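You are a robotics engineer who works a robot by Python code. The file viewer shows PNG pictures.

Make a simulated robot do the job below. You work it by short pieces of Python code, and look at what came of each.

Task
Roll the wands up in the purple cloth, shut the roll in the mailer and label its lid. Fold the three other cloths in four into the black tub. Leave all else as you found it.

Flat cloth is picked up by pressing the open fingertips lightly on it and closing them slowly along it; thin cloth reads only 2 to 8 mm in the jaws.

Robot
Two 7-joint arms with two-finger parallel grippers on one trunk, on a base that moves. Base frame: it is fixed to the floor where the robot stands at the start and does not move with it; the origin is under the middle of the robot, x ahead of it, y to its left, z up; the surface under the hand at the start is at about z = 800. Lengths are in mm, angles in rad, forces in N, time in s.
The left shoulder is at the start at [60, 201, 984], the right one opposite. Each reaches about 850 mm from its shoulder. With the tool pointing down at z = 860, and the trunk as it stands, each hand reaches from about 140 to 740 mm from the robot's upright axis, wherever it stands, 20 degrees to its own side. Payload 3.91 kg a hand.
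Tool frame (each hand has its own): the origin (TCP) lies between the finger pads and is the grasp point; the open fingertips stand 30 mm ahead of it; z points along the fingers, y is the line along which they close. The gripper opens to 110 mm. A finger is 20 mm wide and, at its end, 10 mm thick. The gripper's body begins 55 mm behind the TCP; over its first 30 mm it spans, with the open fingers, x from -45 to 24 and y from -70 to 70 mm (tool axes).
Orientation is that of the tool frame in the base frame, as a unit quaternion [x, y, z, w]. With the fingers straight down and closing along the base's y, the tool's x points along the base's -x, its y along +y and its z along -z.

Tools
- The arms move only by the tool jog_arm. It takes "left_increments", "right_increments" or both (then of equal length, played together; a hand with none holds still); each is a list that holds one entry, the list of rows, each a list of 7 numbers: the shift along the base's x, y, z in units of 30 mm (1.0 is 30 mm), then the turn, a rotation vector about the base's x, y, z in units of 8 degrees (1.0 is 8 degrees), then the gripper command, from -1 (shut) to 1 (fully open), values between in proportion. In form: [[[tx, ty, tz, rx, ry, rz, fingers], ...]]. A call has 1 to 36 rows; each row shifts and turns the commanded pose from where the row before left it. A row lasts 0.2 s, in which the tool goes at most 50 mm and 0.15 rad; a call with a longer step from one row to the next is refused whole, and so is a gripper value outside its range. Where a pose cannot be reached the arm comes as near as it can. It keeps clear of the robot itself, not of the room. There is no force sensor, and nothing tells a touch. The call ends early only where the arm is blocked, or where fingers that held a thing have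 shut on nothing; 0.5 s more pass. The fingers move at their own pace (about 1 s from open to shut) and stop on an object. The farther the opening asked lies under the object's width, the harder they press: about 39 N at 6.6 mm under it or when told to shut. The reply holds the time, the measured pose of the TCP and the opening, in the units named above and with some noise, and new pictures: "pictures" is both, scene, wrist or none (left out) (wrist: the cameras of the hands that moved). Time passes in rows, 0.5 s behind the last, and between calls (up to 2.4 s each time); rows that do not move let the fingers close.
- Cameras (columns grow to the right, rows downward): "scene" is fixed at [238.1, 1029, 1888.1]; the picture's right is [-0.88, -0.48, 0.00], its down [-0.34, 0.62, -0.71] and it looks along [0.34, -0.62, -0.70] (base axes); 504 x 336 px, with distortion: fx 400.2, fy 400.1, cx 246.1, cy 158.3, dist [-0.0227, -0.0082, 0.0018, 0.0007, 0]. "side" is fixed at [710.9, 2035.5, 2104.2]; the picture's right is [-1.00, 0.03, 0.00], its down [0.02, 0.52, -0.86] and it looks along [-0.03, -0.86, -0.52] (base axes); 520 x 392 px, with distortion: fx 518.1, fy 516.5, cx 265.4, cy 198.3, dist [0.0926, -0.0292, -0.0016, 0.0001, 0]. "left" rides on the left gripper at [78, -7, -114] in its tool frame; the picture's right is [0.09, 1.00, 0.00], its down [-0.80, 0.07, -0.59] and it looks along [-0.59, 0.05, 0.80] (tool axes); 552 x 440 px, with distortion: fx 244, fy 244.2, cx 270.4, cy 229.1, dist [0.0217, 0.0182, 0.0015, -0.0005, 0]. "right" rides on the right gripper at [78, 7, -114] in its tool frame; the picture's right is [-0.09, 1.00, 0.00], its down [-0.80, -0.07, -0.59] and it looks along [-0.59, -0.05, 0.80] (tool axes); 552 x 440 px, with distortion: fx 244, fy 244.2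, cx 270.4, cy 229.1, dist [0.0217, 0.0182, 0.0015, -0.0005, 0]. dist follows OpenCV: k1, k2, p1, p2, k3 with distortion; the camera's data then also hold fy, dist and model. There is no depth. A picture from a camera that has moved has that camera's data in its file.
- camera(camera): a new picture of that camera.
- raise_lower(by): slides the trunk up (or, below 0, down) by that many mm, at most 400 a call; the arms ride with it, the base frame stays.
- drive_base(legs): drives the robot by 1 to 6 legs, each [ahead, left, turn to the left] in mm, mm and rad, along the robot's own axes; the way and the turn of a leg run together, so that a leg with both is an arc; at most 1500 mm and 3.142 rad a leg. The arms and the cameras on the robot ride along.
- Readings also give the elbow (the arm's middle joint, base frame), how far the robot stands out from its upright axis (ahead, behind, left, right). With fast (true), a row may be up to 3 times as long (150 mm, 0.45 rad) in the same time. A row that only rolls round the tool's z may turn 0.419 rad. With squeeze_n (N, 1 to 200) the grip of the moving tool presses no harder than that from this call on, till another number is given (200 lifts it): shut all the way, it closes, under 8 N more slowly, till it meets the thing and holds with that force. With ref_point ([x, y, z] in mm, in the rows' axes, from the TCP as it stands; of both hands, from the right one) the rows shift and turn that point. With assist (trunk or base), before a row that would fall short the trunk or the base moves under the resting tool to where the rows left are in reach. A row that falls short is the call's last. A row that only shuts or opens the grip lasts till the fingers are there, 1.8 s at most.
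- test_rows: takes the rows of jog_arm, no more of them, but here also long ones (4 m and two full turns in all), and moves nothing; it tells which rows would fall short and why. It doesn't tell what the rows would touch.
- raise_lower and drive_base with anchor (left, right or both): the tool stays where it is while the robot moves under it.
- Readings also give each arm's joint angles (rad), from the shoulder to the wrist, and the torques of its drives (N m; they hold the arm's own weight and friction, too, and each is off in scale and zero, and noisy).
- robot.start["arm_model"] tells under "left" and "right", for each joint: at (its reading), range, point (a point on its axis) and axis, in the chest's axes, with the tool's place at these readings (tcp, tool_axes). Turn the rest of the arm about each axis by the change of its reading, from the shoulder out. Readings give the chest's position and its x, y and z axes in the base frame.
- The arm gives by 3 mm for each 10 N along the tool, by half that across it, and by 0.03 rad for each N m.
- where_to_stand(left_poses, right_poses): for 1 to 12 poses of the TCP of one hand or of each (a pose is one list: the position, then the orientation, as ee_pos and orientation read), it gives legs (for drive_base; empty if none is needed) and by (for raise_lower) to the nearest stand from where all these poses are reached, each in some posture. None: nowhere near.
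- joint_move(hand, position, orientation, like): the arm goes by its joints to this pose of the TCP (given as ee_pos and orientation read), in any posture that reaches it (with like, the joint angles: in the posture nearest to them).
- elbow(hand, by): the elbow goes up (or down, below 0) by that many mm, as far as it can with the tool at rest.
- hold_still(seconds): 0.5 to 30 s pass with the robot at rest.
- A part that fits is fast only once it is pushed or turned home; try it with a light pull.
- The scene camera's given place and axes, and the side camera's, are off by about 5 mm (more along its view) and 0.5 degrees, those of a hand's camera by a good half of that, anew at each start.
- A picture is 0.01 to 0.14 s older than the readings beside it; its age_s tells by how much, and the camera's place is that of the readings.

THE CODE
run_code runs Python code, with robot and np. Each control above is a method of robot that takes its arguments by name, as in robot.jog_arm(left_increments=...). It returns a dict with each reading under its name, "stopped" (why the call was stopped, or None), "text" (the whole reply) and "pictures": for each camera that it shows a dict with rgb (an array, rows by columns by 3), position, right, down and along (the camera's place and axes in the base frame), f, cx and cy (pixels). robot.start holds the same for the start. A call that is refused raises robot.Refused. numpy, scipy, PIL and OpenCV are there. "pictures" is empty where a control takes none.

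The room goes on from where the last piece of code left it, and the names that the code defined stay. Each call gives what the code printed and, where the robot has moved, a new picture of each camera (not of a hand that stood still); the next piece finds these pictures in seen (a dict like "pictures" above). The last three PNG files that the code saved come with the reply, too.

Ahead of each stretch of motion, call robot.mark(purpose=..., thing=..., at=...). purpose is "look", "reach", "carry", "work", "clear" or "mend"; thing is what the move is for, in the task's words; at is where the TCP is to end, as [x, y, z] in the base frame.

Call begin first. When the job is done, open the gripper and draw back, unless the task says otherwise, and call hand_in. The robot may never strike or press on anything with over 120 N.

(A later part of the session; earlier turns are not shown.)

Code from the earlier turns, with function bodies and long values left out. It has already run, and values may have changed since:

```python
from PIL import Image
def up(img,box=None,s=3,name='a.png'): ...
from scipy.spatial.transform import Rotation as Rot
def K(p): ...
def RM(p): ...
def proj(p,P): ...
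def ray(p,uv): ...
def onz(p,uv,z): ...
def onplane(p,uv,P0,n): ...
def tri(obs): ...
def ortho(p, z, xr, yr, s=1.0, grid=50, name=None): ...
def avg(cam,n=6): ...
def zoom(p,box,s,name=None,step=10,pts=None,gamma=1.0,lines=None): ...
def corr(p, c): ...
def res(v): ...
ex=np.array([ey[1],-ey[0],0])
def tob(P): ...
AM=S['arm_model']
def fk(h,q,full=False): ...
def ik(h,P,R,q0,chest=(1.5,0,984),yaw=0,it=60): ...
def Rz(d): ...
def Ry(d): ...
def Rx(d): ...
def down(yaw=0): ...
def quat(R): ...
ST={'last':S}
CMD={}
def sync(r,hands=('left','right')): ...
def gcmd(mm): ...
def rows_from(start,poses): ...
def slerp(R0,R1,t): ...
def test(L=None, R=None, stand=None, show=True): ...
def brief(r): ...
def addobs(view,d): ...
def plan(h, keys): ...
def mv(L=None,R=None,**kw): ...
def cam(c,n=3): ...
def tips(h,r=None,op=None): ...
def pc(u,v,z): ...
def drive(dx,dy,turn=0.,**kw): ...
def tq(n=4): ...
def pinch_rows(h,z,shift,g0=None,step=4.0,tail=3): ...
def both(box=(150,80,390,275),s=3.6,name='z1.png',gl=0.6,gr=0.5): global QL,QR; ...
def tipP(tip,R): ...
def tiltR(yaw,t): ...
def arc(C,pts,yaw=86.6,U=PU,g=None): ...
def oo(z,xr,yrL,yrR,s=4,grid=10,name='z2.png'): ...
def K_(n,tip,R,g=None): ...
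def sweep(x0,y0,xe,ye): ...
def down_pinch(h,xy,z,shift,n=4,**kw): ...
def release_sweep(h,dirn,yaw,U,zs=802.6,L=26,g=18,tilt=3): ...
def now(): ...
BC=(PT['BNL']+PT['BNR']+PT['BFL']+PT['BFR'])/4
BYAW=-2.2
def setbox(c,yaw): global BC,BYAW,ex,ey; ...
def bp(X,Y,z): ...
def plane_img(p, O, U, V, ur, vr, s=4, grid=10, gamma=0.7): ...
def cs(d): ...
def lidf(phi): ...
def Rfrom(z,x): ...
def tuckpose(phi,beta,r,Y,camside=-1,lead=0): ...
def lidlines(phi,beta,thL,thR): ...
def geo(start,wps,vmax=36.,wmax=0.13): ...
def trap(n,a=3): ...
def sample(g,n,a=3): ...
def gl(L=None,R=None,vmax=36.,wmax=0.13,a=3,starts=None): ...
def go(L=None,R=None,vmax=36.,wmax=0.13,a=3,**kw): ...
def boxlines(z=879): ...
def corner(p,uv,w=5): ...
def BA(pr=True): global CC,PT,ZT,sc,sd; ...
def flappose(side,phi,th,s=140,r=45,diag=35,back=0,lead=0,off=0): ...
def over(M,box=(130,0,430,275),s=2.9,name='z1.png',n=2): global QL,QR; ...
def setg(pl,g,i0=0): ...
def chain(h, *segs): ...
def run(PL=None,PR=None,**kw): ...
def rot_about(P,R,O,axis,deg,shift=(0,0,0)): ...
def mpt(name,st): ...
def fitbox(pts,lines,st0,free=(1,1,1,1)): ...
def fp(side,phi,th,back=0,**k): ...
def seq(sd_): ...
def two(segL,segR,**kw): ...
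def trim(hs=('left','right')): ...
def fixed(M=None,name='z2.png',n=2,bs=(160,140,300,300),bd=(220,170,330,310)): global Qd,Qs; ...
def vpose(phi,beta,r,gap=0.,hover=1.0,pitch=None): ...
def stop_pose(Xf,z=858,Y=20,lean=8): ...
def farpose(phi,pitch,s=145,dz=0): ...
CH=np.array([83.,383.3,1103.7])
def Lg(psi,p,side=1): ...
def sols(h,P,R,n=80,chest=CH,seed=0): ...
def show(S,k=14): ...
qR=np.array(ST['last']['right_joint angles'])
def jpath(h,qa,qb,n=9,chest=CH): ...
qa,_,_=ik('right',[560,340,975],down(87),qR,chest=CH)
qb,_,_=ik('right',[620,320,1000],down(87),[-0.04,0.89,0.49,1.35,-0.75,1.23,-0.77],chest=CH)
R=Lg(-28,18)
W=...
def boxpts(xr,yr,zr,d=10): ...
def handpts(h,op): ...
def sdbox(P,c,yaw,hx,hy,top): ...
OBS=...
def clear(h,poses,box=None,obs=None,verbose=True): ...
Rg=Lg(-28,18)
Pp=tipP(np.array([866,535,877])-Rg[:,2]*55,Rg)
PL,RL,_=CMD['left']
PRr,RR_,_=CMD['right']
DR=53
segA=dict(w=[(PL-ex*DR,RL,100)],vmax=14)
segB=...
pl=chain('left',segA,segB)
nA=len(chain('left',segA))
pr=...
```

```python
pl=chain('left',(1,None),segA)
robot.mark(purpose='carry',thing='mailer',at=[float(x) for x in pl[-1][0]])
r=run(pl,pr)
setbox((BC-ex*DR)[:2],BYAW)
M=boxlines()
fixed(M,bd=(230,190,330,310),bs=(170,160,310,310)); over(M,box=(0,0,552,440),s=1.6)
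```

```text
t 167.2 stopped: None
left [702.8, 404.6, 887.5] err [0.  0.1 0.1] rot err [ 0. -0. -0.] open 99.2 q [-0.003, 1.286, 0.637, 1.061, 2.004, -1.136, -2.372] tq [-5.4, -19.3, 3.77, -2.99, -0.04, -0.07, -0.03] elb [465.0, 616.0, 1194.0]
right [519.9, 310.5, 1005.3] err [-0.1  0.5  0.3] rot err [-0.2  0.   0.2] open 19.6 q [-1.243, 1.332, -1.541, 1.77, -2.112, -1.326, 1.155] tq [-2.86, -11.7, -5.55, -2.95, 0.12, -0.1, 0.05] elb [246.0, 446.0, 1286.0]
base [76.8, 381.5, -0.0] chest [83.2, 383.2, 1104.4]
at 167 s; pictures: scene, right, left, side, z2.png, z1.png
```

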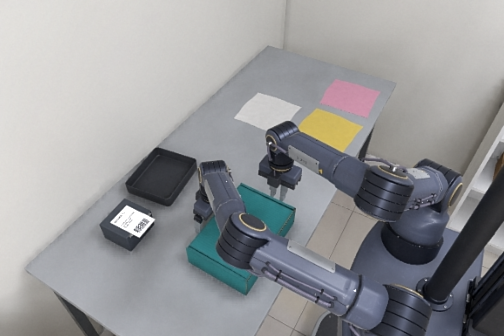

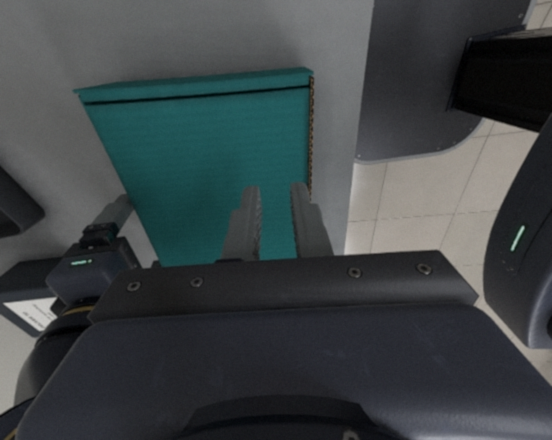

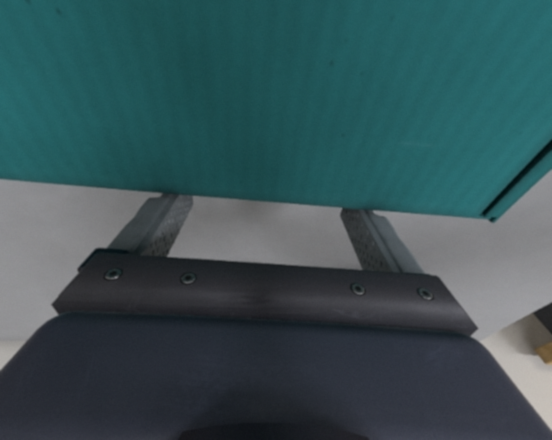

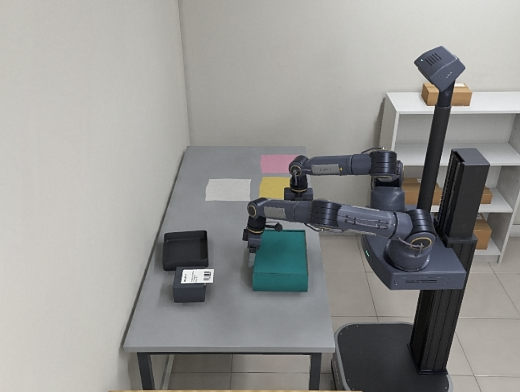

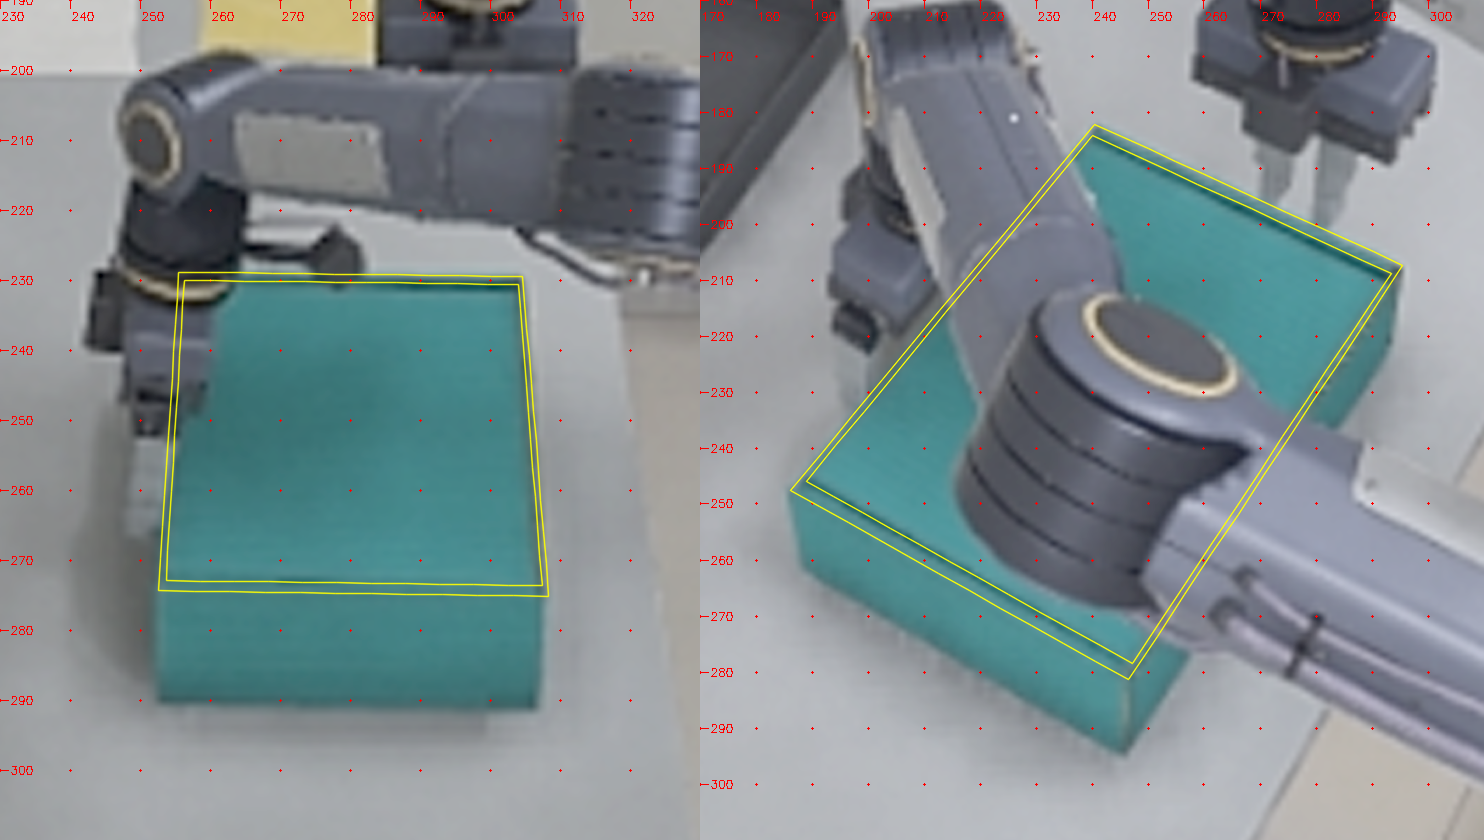

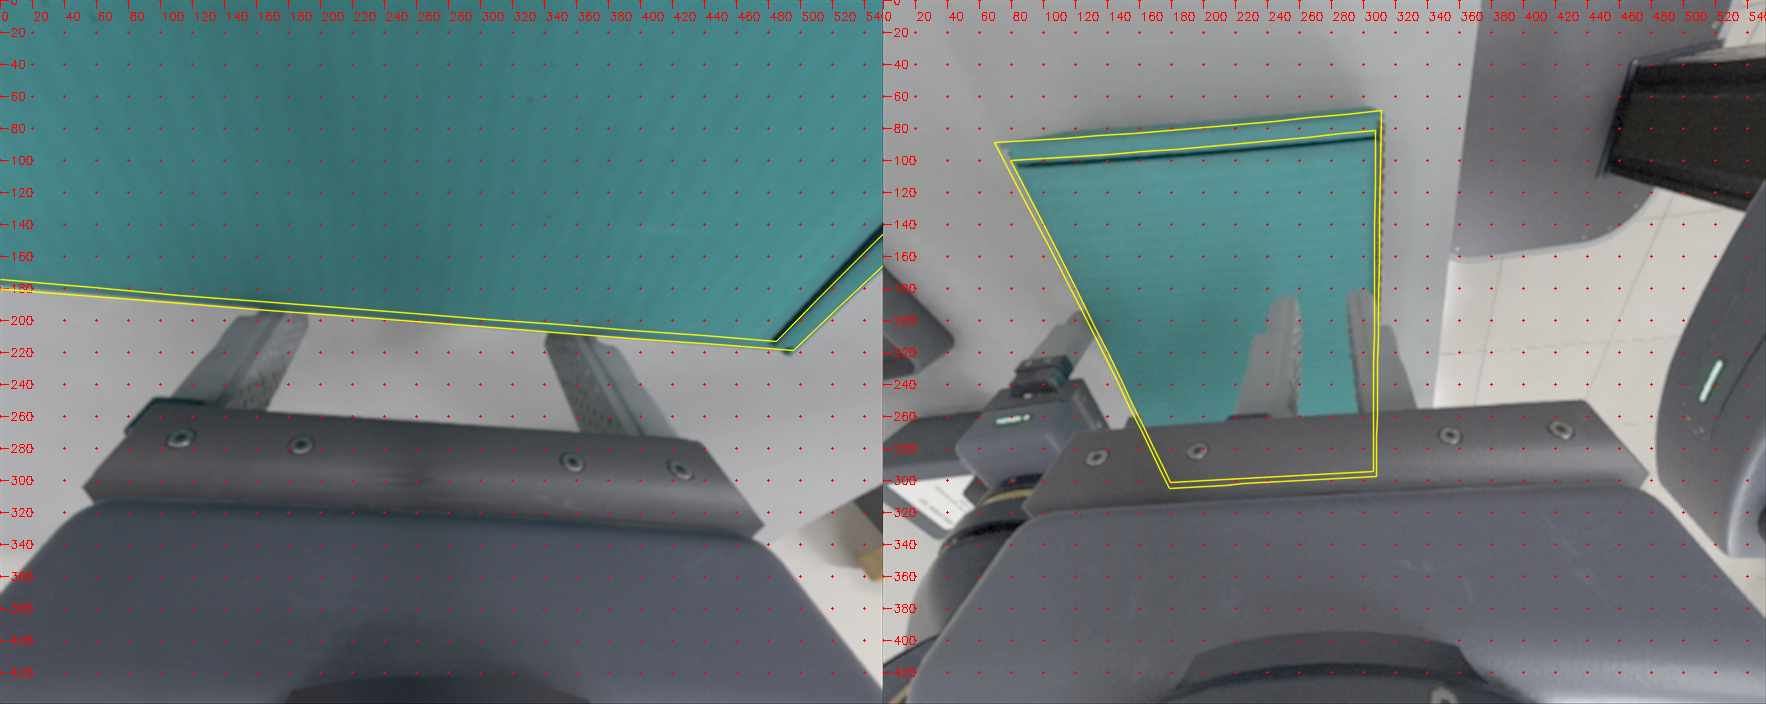

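```python
pl=chain('left',segB)
robot.mark(purpose='reach',thing='label',at=[float(x) for x in pl[-1][0]])
r=run(pl,None)
QL=cam('left'); Qd=cam('side'); Qs=cam('scene')
LAB=[[964,569,877],[963,491,877],[846,494,877],[847,570,877],[964,569,877]]
zoom(QL,(0,0,552,440),2.2,'z1.png',step=20,gamma=0.7,lines=[LAB])
Image.fromarray(np.hstack([zoom(Qd,(165,245,265,315),8,gamma=0.7),zoom(Qs,(90,185,200,275),560/90,gamma=0.7)])).save('z2.png')
```

```text
t 172.5 stopped: None
left [794.3, 574.5, 900.5] err [-0.3 -0.4  0.3] rot err [ 0.   0.1 -0. ] open 35.2 q [0.829, 1.477, 1.065, 1.344, -0.469, -0.052, -2.613] tq [-5.18, -17.41, 5.68, 0.63, -0.02, -0.49, -0.01] elb [368.0, 828.0, 1050.0]
right [519.9, 311.1, 1005.2] err [-0.1  1.1  0.2] rot err [-0.2  0.   0.2] open 19.6 q [-1.243, 1.333, -1.539, 1.77, -2.112, -1.325, 1.155] tq [-2.89, -12.28, -5.57, -2.65, 0.08, -0.14, 0.02] elb [246.0, 446.0, 1286.0]
base [76.8, 381.5, -0.0] chest [82.9, 384.0, 1104.4]
at 172 s; pictures: scene, left, side, z1.png, z2.png
```

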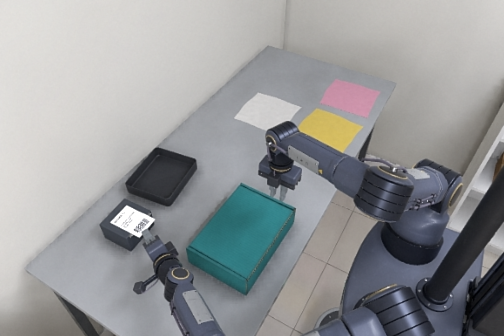

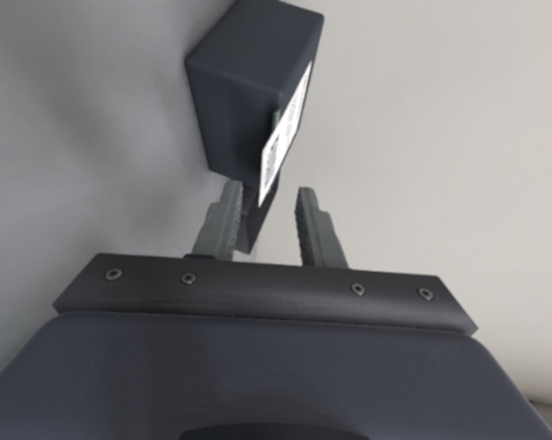

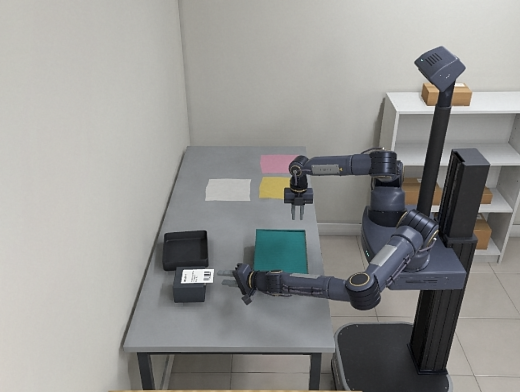

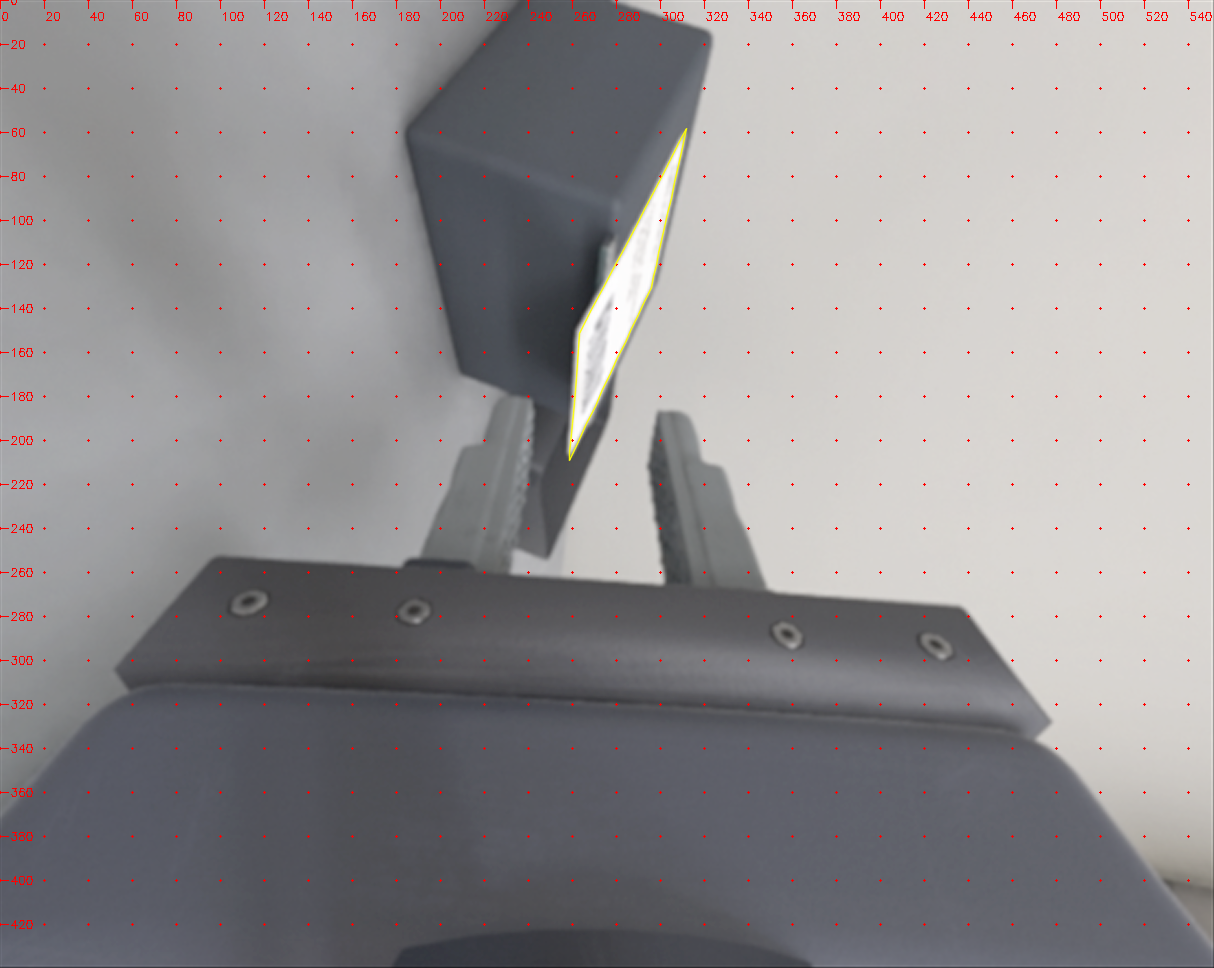

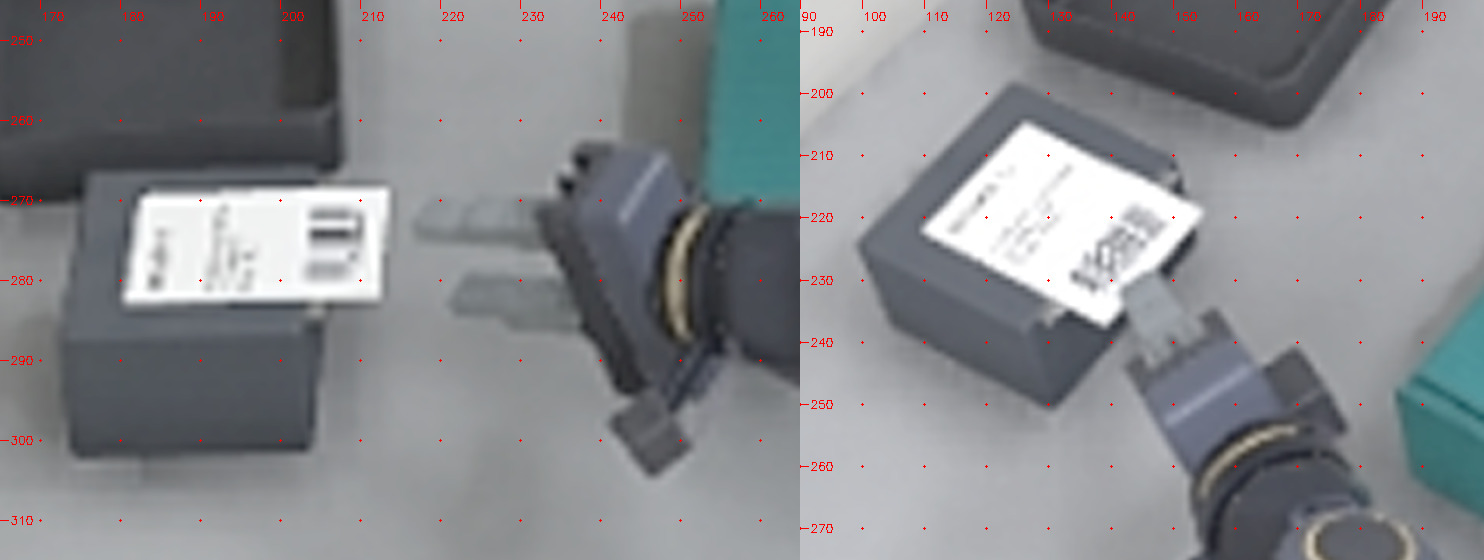

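```python
zoom(QL,(240,50,330,220),6,'z1.png',step=10,gamma=0.9)
```

```text
at 172 s; pictures: z1.png
```

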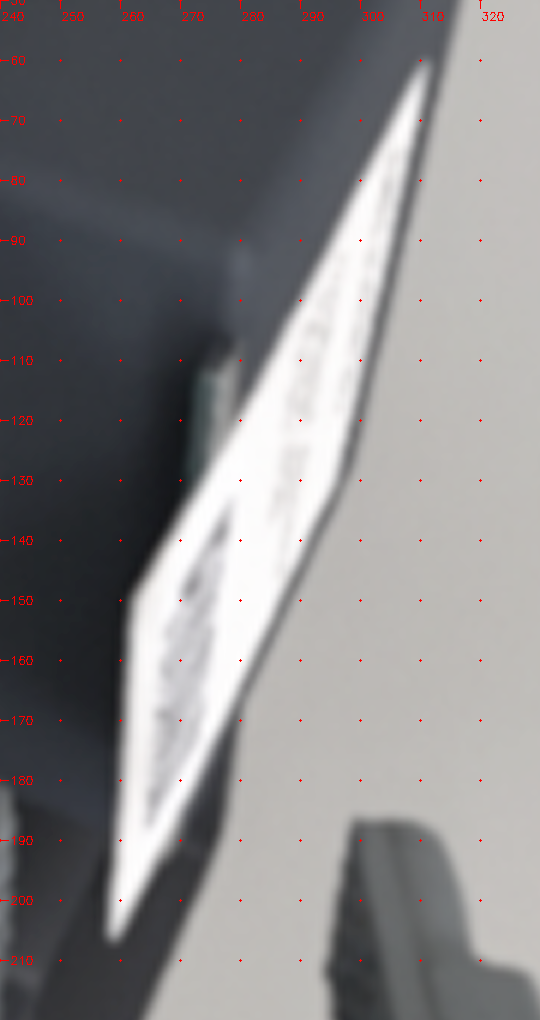

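```python
print('NL',tri([(QL,(261.8,149.5)),(Qd,(212.6,282.3)),(Qs,(139,237.3))]))
print('NR',tri([(QL,(258.3,208)),(Qd,(213.5,268.4)),(Qs,(154.6,219.3))]))
print('FL',tri([(QL,(311.3,58.5)),(Qd,(180.3,283)),(Qs,(109.8,222))]))
print('FR',tri([(QL,(296.3,130)),(Qd,(182.3,269.2)),(Qs,(126,204.5))]))
print('bar L',tri([(QL,(275.5,110)),(Qd,(204.3,284.8)),(Qs,(130,236.7))]))
print('printer front-left top',tri([(QL,(279.5,90.5)),(Qs,(125.5,236.5))]), onz(QL,(184.5,60),800), onz(QL,(209,170),800))
print(onplane(QL,(273,112),[880,0,0],[1,0,0]) if 'onplane' in globals() else '')
```

```text
NL (array([847.1, 570.6, 875.8]), [0.34, 0.04, 0.05])
NR (array([846.9, 494.5, 876.9]), [0.49, 0.44, 0.42])
FL (array([962.6, 569.6, 876.3]), [0.57, 0.16, 0.18])
FR (array([963.1, 492.2, 877.1]), [0.36, 0.12, 0.13])
bar L (array([875.3, 580.4, 873.5]), [1.11, 0.28, 0.49])
printer front-left top (array([887.1, 586.2, 872.2]), [0.61, 0.12]) [888.01441047 584.62272531 800.        ] [887.10338284 465.86111942 800.        ]
[880.         574.514135   871.31147022]
at 172 s; pictures: none, as the robot has not moved
```

```python
TIPg=np.array([865,533.,878.5]); Pg=tipP(TIPg,Rg)
pl=chain('left',dict(w=[(Pg,Rg,28)],vmax=16),(4,0))
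clear('left',pl)
robot.mark(purpose='reach',thing='label',at=[float(x) for x in Pg])
r=run(pl,None,squeeze_n=30)
def labview(box=(150,20,400,280),bd=(165,245,265,315),bs=(90,185,200,275),lines=None):
    global QL,Qd,Qs
    QL=cam('left'); Qd=cam('side'); Qs=cam('scene')
    zoom(QL,box,3.6,'z1.png',step=20,gamma=0.8,lines=lines)
    Image.fromarray(np.hstack([zoom(Qd,bd,560/(bd[3]-bd[1]),gamma=0.8,lines=lines),zoom(Qs,bs,560/(bs[3]-bs[1]),gamma=0.8,lines=lines)])).save('z2.png')
labview()
```

```text
left {('printer', 'tip'): (7.2, 7), ('printer', 'finger'): (24.9, 10), ('mailer', 'body'): (24.3, 3)}
t 175.9 stopped: None
left [840.7, 546.8, 891.1] err [ 0.9 -0.3  4.4] rot err [-0.1 -0.6 -0. ] open 0.1 q [0.691, 1.583, 1.117, 1.114, -0.513, 0.014, -2.623] tq [-4.29, -14.12, 2.35, 1.74, 0.05, 0.45, 0.12] elb [401.0, 785.0, 1027.0]
right [519.9, 310.7, 1004.9] err [-0.1  0.7 -0.1] rot err [-0.2  0.   0.2] open 19.6 q [-1.241, 1.333, -1.539, 1.77, -2.112, -1.325, 1.155] tq [-2.89, -12.41, -5.61, -2.65, 0.12, -0.12, 0.02] elb [247.0, 446.0, 1286.0]
base [76.8, 381.5, -0.0] chest [82.5, 383.9, 1104.5]
at 176 s; pictures: scene, left, side, z1.png, z2.png
```

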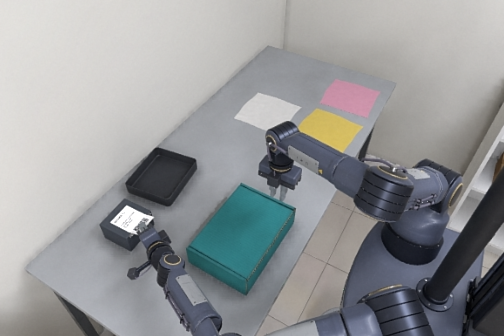

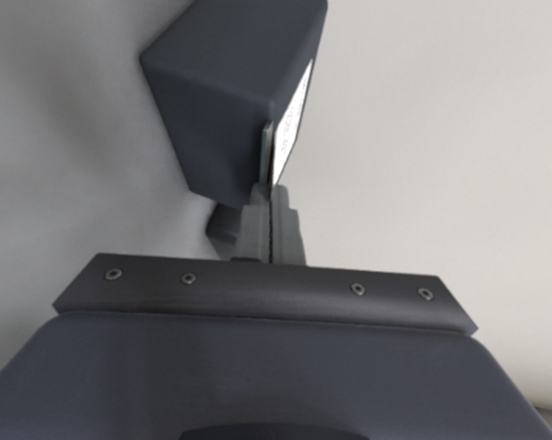

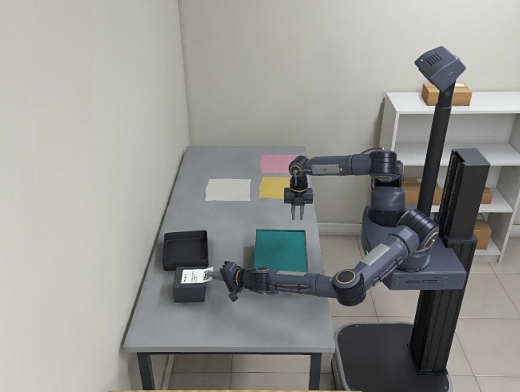

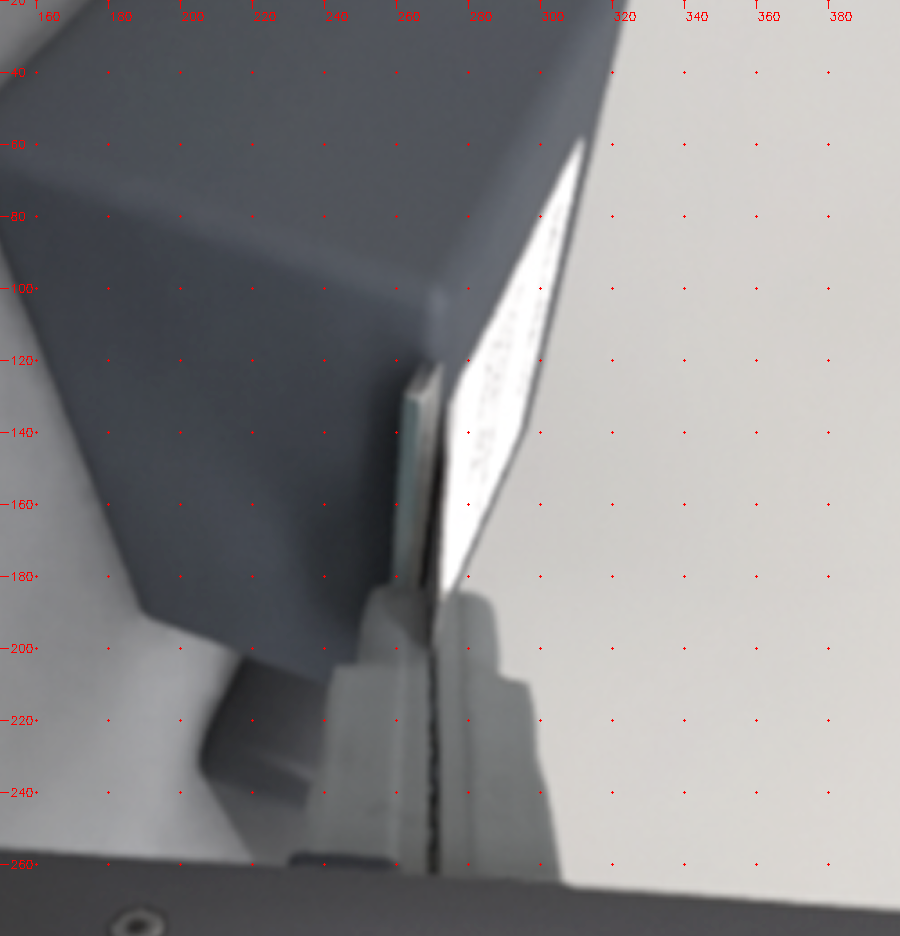

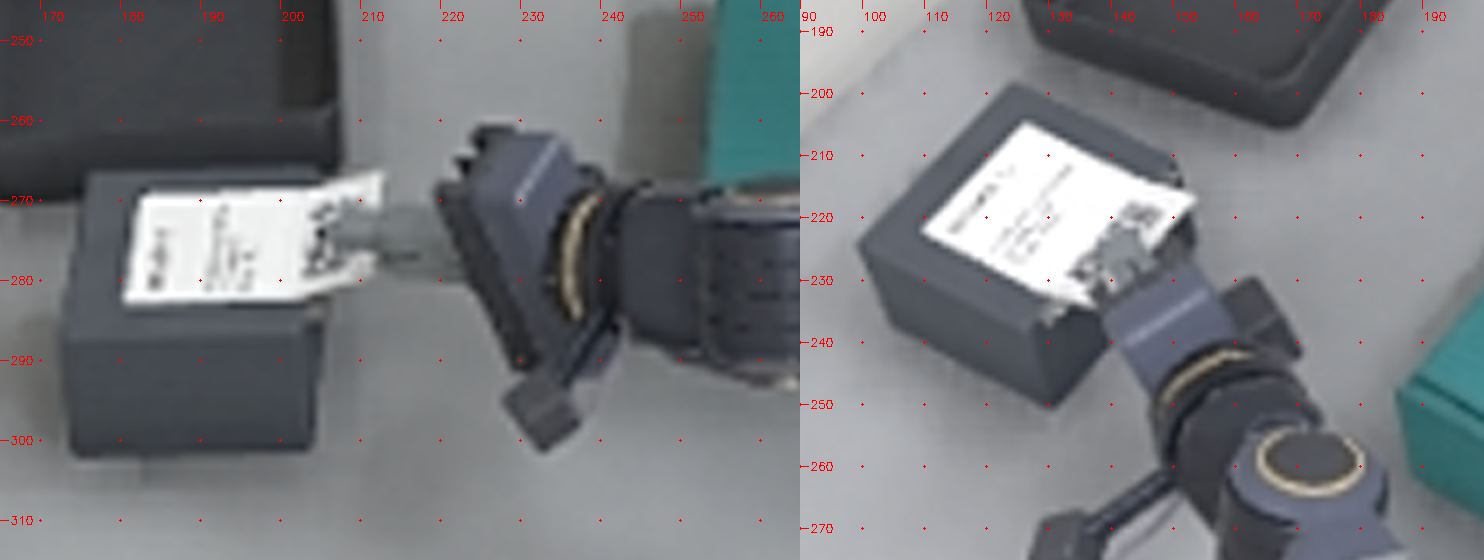

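```python
Pn=np.array([840.7,546.8,891.1])
robot.mark(purpose='work',thing='label',at=[float(x) for x in Pn+[4,0,26]])
r=mv(L=[(2,Pn+[0.2,0,6],None,0),(4,Pn+[4,0,26],None,0)])
labview()
```

```text
t 177.6 stopped: None
left [845.5, 545.6, 917.3] err [ 0.8 -1.2  0.2] rot err [ 0.1  0.1 -0.1] open 0.1 q [0.651, 1.489, 1.049, 1.129, -0.463, 0.009, -2.548] tq [-5.01, -19.6, 5.55, 0.4, -0.04, -0.65, 0.0] elb [408.0, 785.0, 1061.0]
right [520.0, 310.7, 1005.0] err [0.  0.7 0. ] rot err [-0.2  0.   0.2] open 19.6 q [-1.243, 1.333, -1.539, 1.772, -2.112, -1.325, 1.155] tq [-2.9, -12.09, -5.55, -2.66, 0.1, -0.13, 0.03] elb [247.0, 446.0, 1286.0]
base [76.8, 381.5, -0.0] chest [83.1, 383.9, 1104.4]
at 178 s; pictures: scene, left, side, z1.png, z2.png
```

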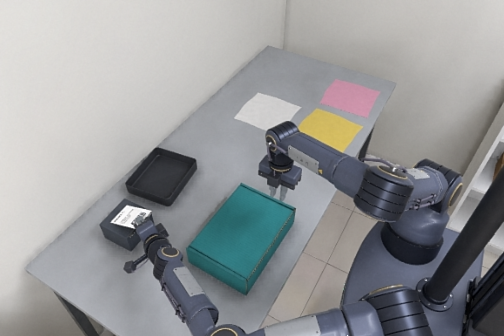

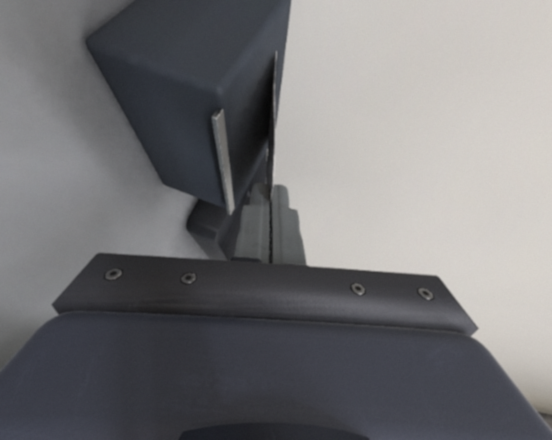

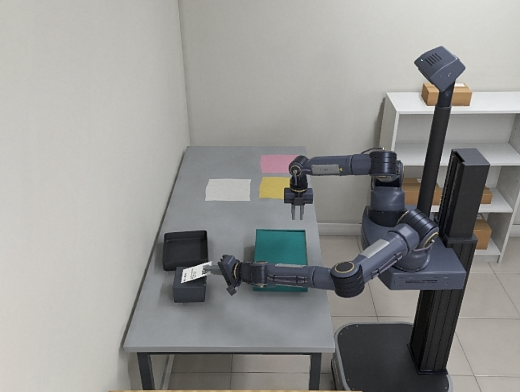

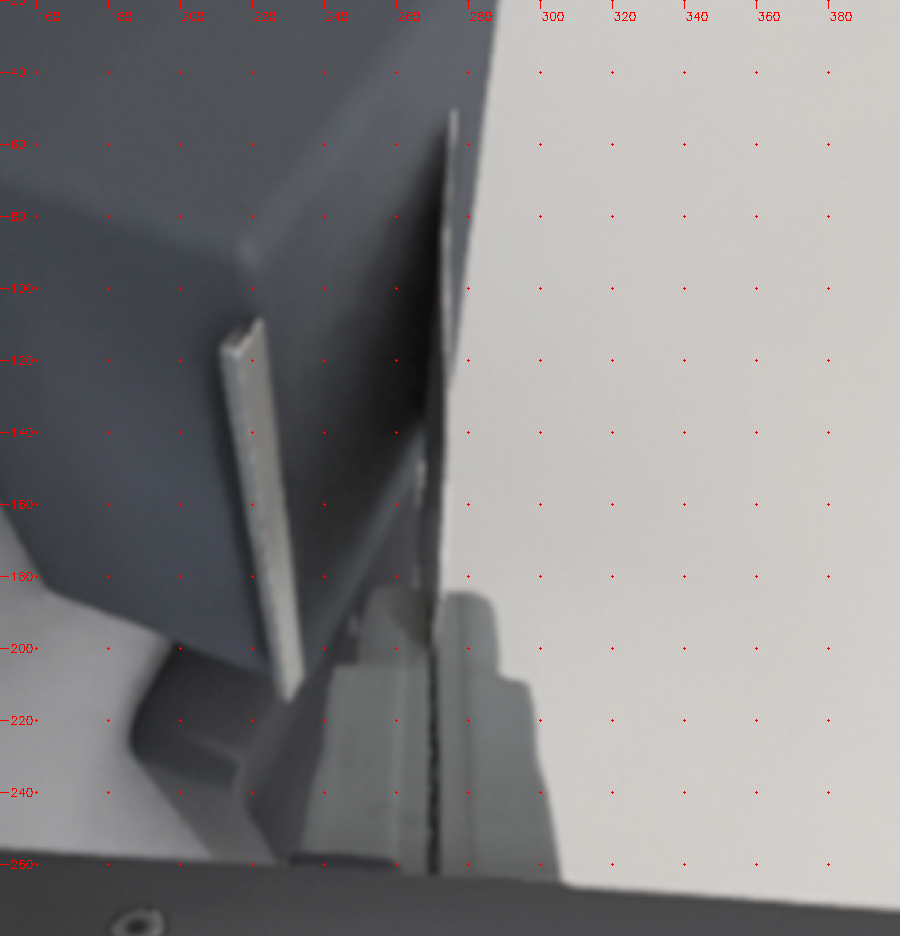

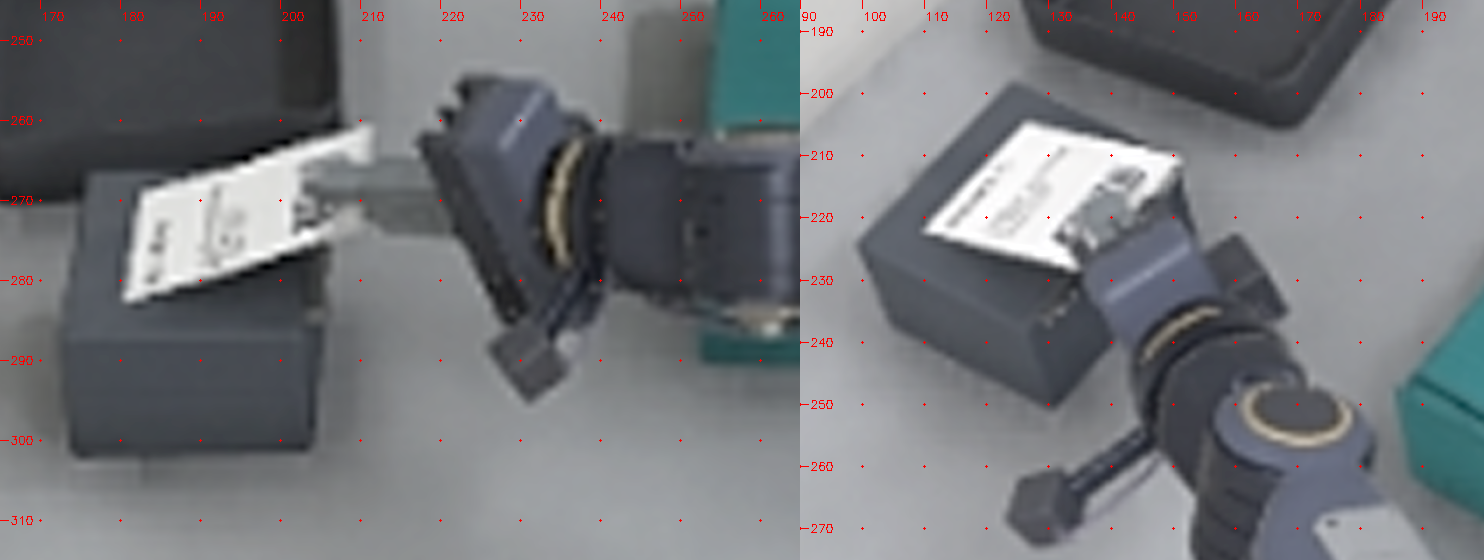

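```python
P0=CMD['left'][0]
robot.mark(purpose='carry',thing='label',at=[float(x) for x in P0+[-4,0,30]])
r=mv(L=[(2,P0+[2,0,10],None,0),(3,P0+[-4,0,30],None,0)])
labview()
```

```text
t 178.8 stopped: None
left [840.9, 546.2, 946.9] err [ 0.2 -0.6 -0.2] rot err [ 0.1  0.1 -0.1] open 0.1 q [0.639, 1.391, 0.997, 1.19, -0.421, -0.016, -2.487] tq [-5.22, -19.45, 5.46, -0.54, 0.02, -0.56, 0.02] elb [407.0, 791.0, 1094.0]
right [520.0, 310.7, 1005.0] err [0.  0.7 0. ] rot err [-0.2  0.   0.2] open 19.6 q [-1.243, 1.333, -1.539, 1.772, -2.112, -1.325, 1.155] tq [-2.74, -12.2, -5.55, -2.83, 0.12, -0.14, 0.01] elb [247.0, 446.0, 1286.0]
base [76.8, 381.5, -0.0] chest [83.0, 383.9, 1104.4]
at 179 s; pictures: scene, left, side, z1.png, z2.png
```

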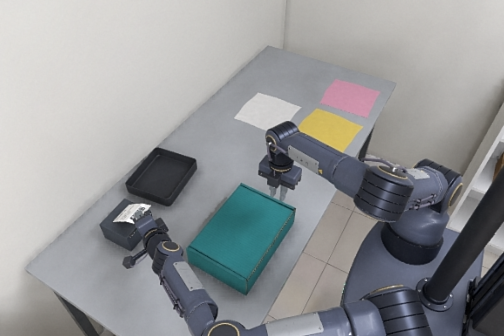

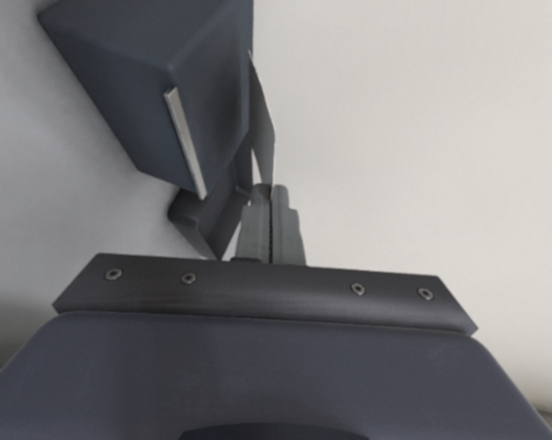

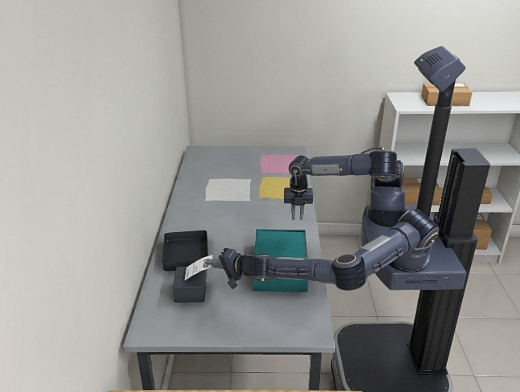

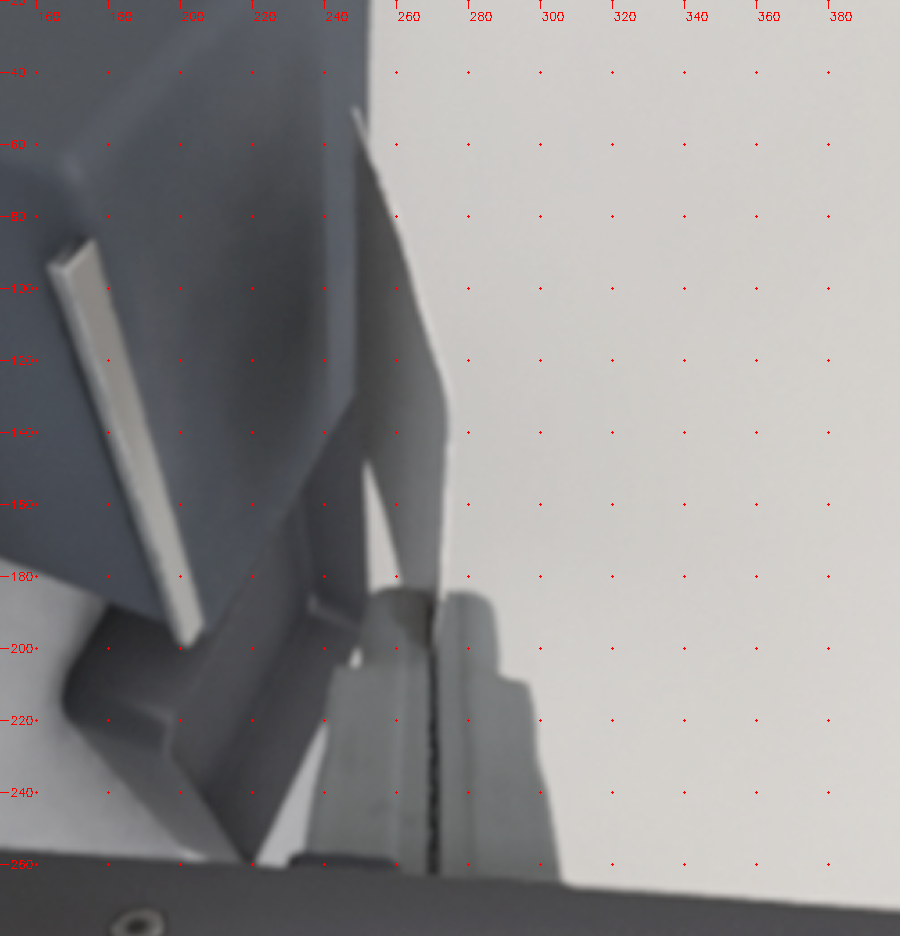

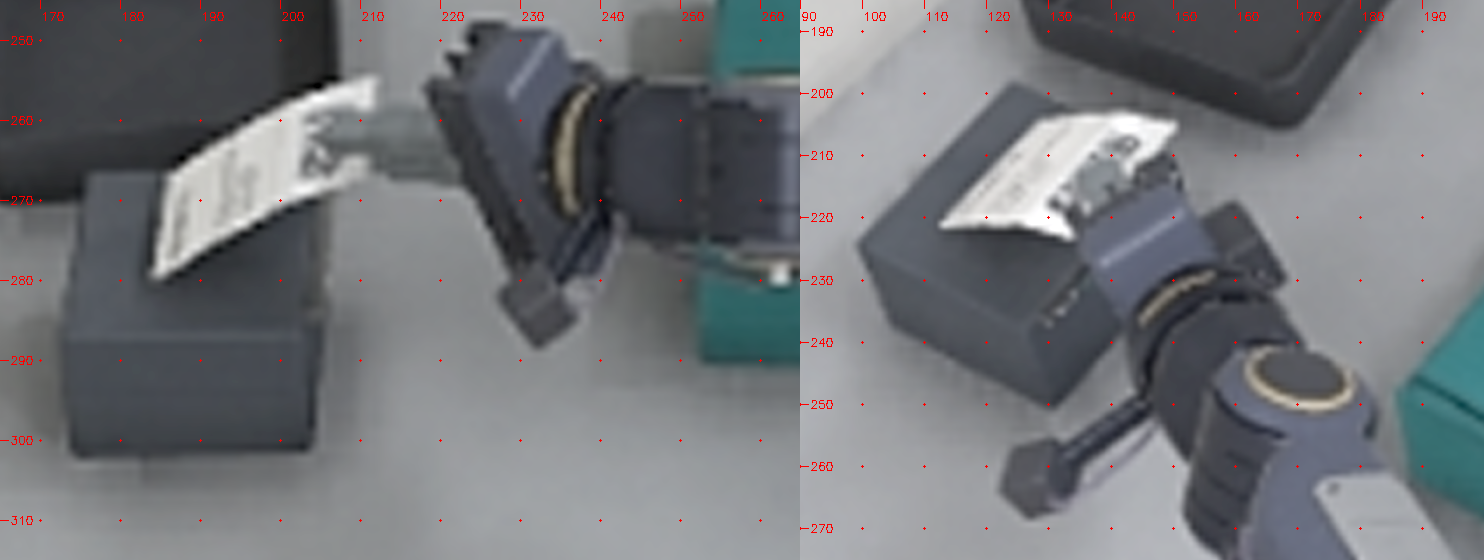

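```python
FLp=tri([(QL,(248.3,49.5)),(Qd,(183.8,279.8)),(Qs,(112.3,221.5))]); FRp=tri([(QL,(251.2,146.5)),(Qd,(185.8,266)),(Qs,(128.5,204))])
Pl=np.array(ST['last']['left_ee_pos']); Rl=Rot.from_quat(ST['last']['left_orientation']).as_matrix(); tipL=Pl+Rl[:,2]*30
print(FLp,FRp,tipL,FLp[0]-tipL,FRp[0]-tipL)
print('near',tri([(Qd,(212,254.6)),(Qs,(150.6,205))]))
Rlay=Rz(-2.4)@Rg
for h_,p_ in((13,18),(14,18),(13,14),(20,18)):
    R=Rz(-2.4)@Lg(-28,p_); P=tipP(bp(-37,1,878+h_),R)
    print(h_,p_,P.round(1)); clear('left',[(P,R,0)])
qR=np.array(ST['last']['right_joint angles'])
Pw=bp(40,-70,1005); qb,_,_=ik('right',Pw,down(87),[-0.04,0.89,0.49,1.35,-0.75,1.23,-0.77],chest=CH); print(Pw,qb.round(2))
jpath('right',qR,qb)
```

```text
(array([948.7, 568.9, 888.9]), [1.26, 0.23, 0.4]) (array([946.3, 491.5, 892.5]), [6.39, 0.93, 1.07]) [866.0401501  532.06714687 938.63953299] [ 82.6598499   36.83285313 -49.73953299] [ 80.2598499  -40.56714687 -46.13953299]
near (array([849.9, 493. , 942. ]), [0.05, 0.07])
13 18 [529.7 409.9 899.2]
left {('mailer', 'tip'): (1.0, 0), ('mailer', 'finger'): (-1.1, 0), ('mailer', 'body'): (6.5, 0), ('mailer', 'cam'): (6.7, 0)}
14 18 [529.7 409.9 900.2]
left {('mailer', 'tip'): (2.0, 0), ('mailer', 'finger'): (-0.1, 0), ('mailer', 'body'): (7.2, 0), ('mailer', 'cam'): (7.3, 0)}
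13 14 [529.2 409.9 897.4]
left {('mailer', 'tip'): (1.2, 0), ('mailer', 'finger'): (-2.3, 0), ('mailer', 'body'): (4.2, 0), ('mailer', 'cam'): (5.3, 0)}
20 18 [529.7 409.9 906.2]
left {('mailer', 'tip'): (8.0, 0), ('mailer', 'finger'): (5.9, 0), ('mailer', 'body'): (8.2, 0), ('mailer', 'cam'): (12.1, 0)}
[ 627.20305027  319.55339345 1005.        ] [-0.05  0.9   0.49  1.31 -0.74  1.26 -0.79]
0.0 [ 518.  310. 1006.] z [ 0. -0. -1.] x [-0.05 -1.    0.  ] elb [ 247.  447. 1286.] wr [ 517.  311. 1211.] dev 0.0
0.12 [580. 337. 952.] z [ 0.17  0.13 -0.98] x [ 0.15 -0.98 -0.11] elb [ 290.  419. 1294.] wr [ 545.  309. 1152.] dev 57.0
0.25 [634. 362. 920.] z [ 0.35  0.23 -0.91] x [ 0.24 -0.96 -0.15] elb [ 328.  385. 1300.] wr [ 561.  314. 1105.] dev 96.0
0.38 [677. 375. 907.] z [ 0.52  0.24 -0.82] x [ 0.23 -0.96 -0.14] elb [ 359.  345. 1304.] wr [ 571.  325. 1076.] dev 123.0
0.5 [706. 370. 907.] z [ 0.62  0.15 -0.77] x [ 0.12 -0.99 -0.09] elb [ 384.  303. 1306.] wr [ 579.  339. 1066.] dev 135.0
0.62 [715. 353. 914.] z [ 0.61  0.01 -0.79] x [-0.02 -1.   -0.03] elb [ 401.  257. 1307.] wr [ 590.  350. 1077.] dev 131.0
0.75 [702. 335. 928.] z [ 0.48 -0.09 -0.87] x [-0.14 -0.99  0.02] elb [ 410.  211. 1307.] wr [ 603.  353. 1106.] dev 109.0
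0.88 [670. 324. 955.] z [ 0.26 -0.09 -0.96] x [-0.15 -0.99  0.05] elb [ 412.  165. 1306.] wr [ 617.  343. 1152.] dev 66.0
1.0 [ 627.  320. 1005.] z [-0.  0. -1.] x [-0.05 -1.   -0.  ] elb [ 406.  121. 1306.] wr [ 627.  319. 1210.] dev 0.0
at 179 s; pictures: none, as the robot has not moved
```

```python
robot.mark(purpose='reach',thing='mailer lid (to press the label)',at=[float(x) for x in Pw])
try:
    r=robot.joint_move(hand='right',position=[float(x) for x in Pw],orientation=[float(x) for x in Rot.from_matrix(down(87)).as_quat()],like=[float(x) for x in qb])
    print(r['text']); CMD['right']=[Pw.copy(),down(87),20.]; brief(r)
except robot.Refused as e: print('refused',e)
```

```text
t: 184.0
left_ee_pos: [841.3, 545.9, 947.6]
left_orientation: [0.657, 0.454, 0.265, 0.54]
left_opening: 0.1
left_joint angles: [0.639, 1.388, 0.997, 1.192, -0.421, -0.016, -2.487]
left_joint torques: [-5.31, -19.84, 5.45, -0.39, -0.05, -0.65, -0.02]
left_elbow: [407.0, 791.0, 1094.0]
right_ee_pos: [627.5, 319.1, 1005.3]
right_orientation: [-0.688, 0.726, 0.0, -0.002]
right_opening: 19.6
right_joint angles: [-0.04, 0.897, 0.506, 1.314, -0.754, 1.267, -0.778]
right_joint torques: [-5.01, -16.23, 3.45, -3.9, 0.15, -0.2, 0.06]
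right_elbow: [404.0, 119.0, 1306.0]
trunk travel left (down, up): [-548.0, 42.0]
robot x, y, heading: [76.8, 381.5, -0.0]
stands out: [790.0, 290.0, 480.0, 340.0]
chest position: [83.6, 383.2, 1104.0]
chest axes: [[1.0, 0.0004, -0.0029], [-0.0004, 1.0, -0.0006], [0.0029, 0.0006, 1.0]]
t 184.0 stopped: None
left [841.3, 545.9, 947.6] err [ 0.6 -0.9  0.5] rot err [ 0.2  0.1 -0.1] open 0.1 q [0.639, 1.388, 0.997, 1.192, -0.421, -0.016, -2.487] tq [-5.31, -19.84, 5.45, -0.39, -0.05, -0.65, -0.02] elb [407.0, 791.0, 1094.0]
right [627.5, 319.1, 1005.3] err [ 0.3 -0.5  0.3] rot err [-0.2  0.2 -0.1] open 19.6 q [-0.04, 0.897, 0.506, 1.314, -0.754, 1.267, -0.778] tq [-5.01, -16.23, 3.45, -3.9, 0.15, -0.2, 0.06] elb [404.0, 119.0, 1306.0]
base [76.8, 381.5, -0.0] chest [83.6, 383.2, 1104.0]
at 184 s; pictures: scene, right, side
```

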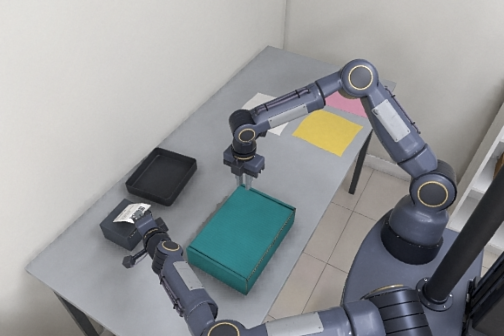

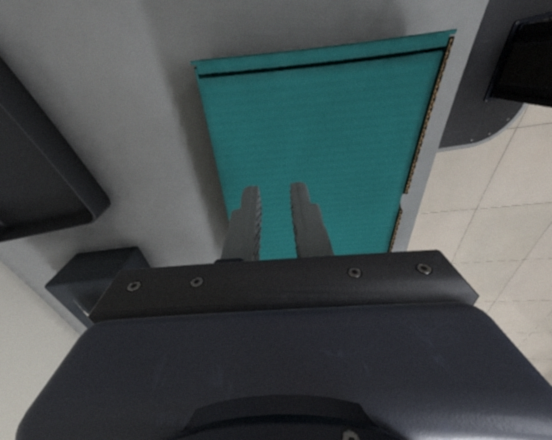

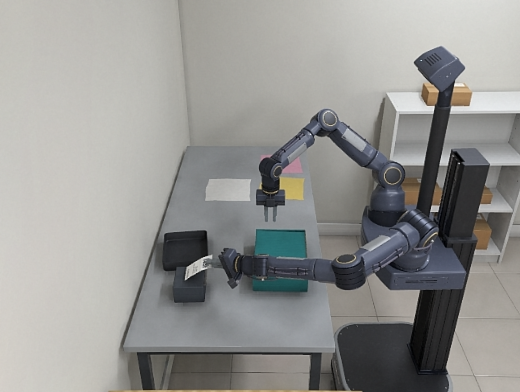

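```python
def layP(h,dX=0,dY=0,R=None): 
    R=Rlay if R is None else R
    return tipP(bp(59-np.sqrt(96**2-min(h,49)**2)+dX,1+dY,878+h),R)
P0=CMD['left'][0]
Wc=[(P0+[-50,-18,16],Rg,0),(layP(60)+[60,28,18],Rlay,0),(layP(60),Rlay,0)]
pl,_=gl(L=Wc,vmax=30)
clear('left',pl+[(layP(h),Rlay,0) for h in(49,35,25,15)])
robot.mark(purpose='carry',thing='label',at=[float(x) for x in pl[-1][0]])
r=run(pl,None)
def labrect(z=878.3,dX=0,dY=0): return [bp(a+dX,b+dY,z) for a,b in[(59,38.5),(59,-38.5),(-57,-38.5),(-57,38.5),(59,38.5)]]
labview(bd=(235,215,335,300),bs=(180,175,310,300),lines=[labrect()]+boxlines())
QR=cam('right'); zoom(QR,(150,0,480,280),3.4,'z3.png',step=20,gamma=0.6,lines=[labrect()]+boxlines())
```

```text
left {('mailer', 'tip'): (3.0, 18), ('mailer', 'finger'): (0.9, 18), ('mailer', 'body'): (4.3, 15), ('mailer', 'cam'): (7.8, 18)}
t 188.0 stopped: None
left [543.0, 408.6, 946.6] err [-0.1 -0.5  0.4] rot err [-0.1  0.2 -0.2] open 0.1 q [0.585, 1.237, 0.745, 2.311, -0.213, -1.063, -2.592] tq [-3.56, -12.42, 4.18, 1.7, -0.7, -0.47, 0.02] elb [407.0, 788.0, 1147.0]
right [627.5, 318.8, 1005.2] err [ 0.3 -0.8  0.2] rot err [-0.2  0.1 -0.2] open 19.6 q [-0.042, 0.897, 0.506, 1.312, -0.754, 1.267, -0.778] tq [-5.02, -15.83, 3.68, -4.08, 0.12, -0.09, 0.01] elb [405.0, 119.0, 1305.0]
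base [76.8, 381.5, -0.0] chest [83.1, 383.0, 1103.5]
at 188 s; pictures: scene, left, side, z1.png, z2.png, z3.png
```

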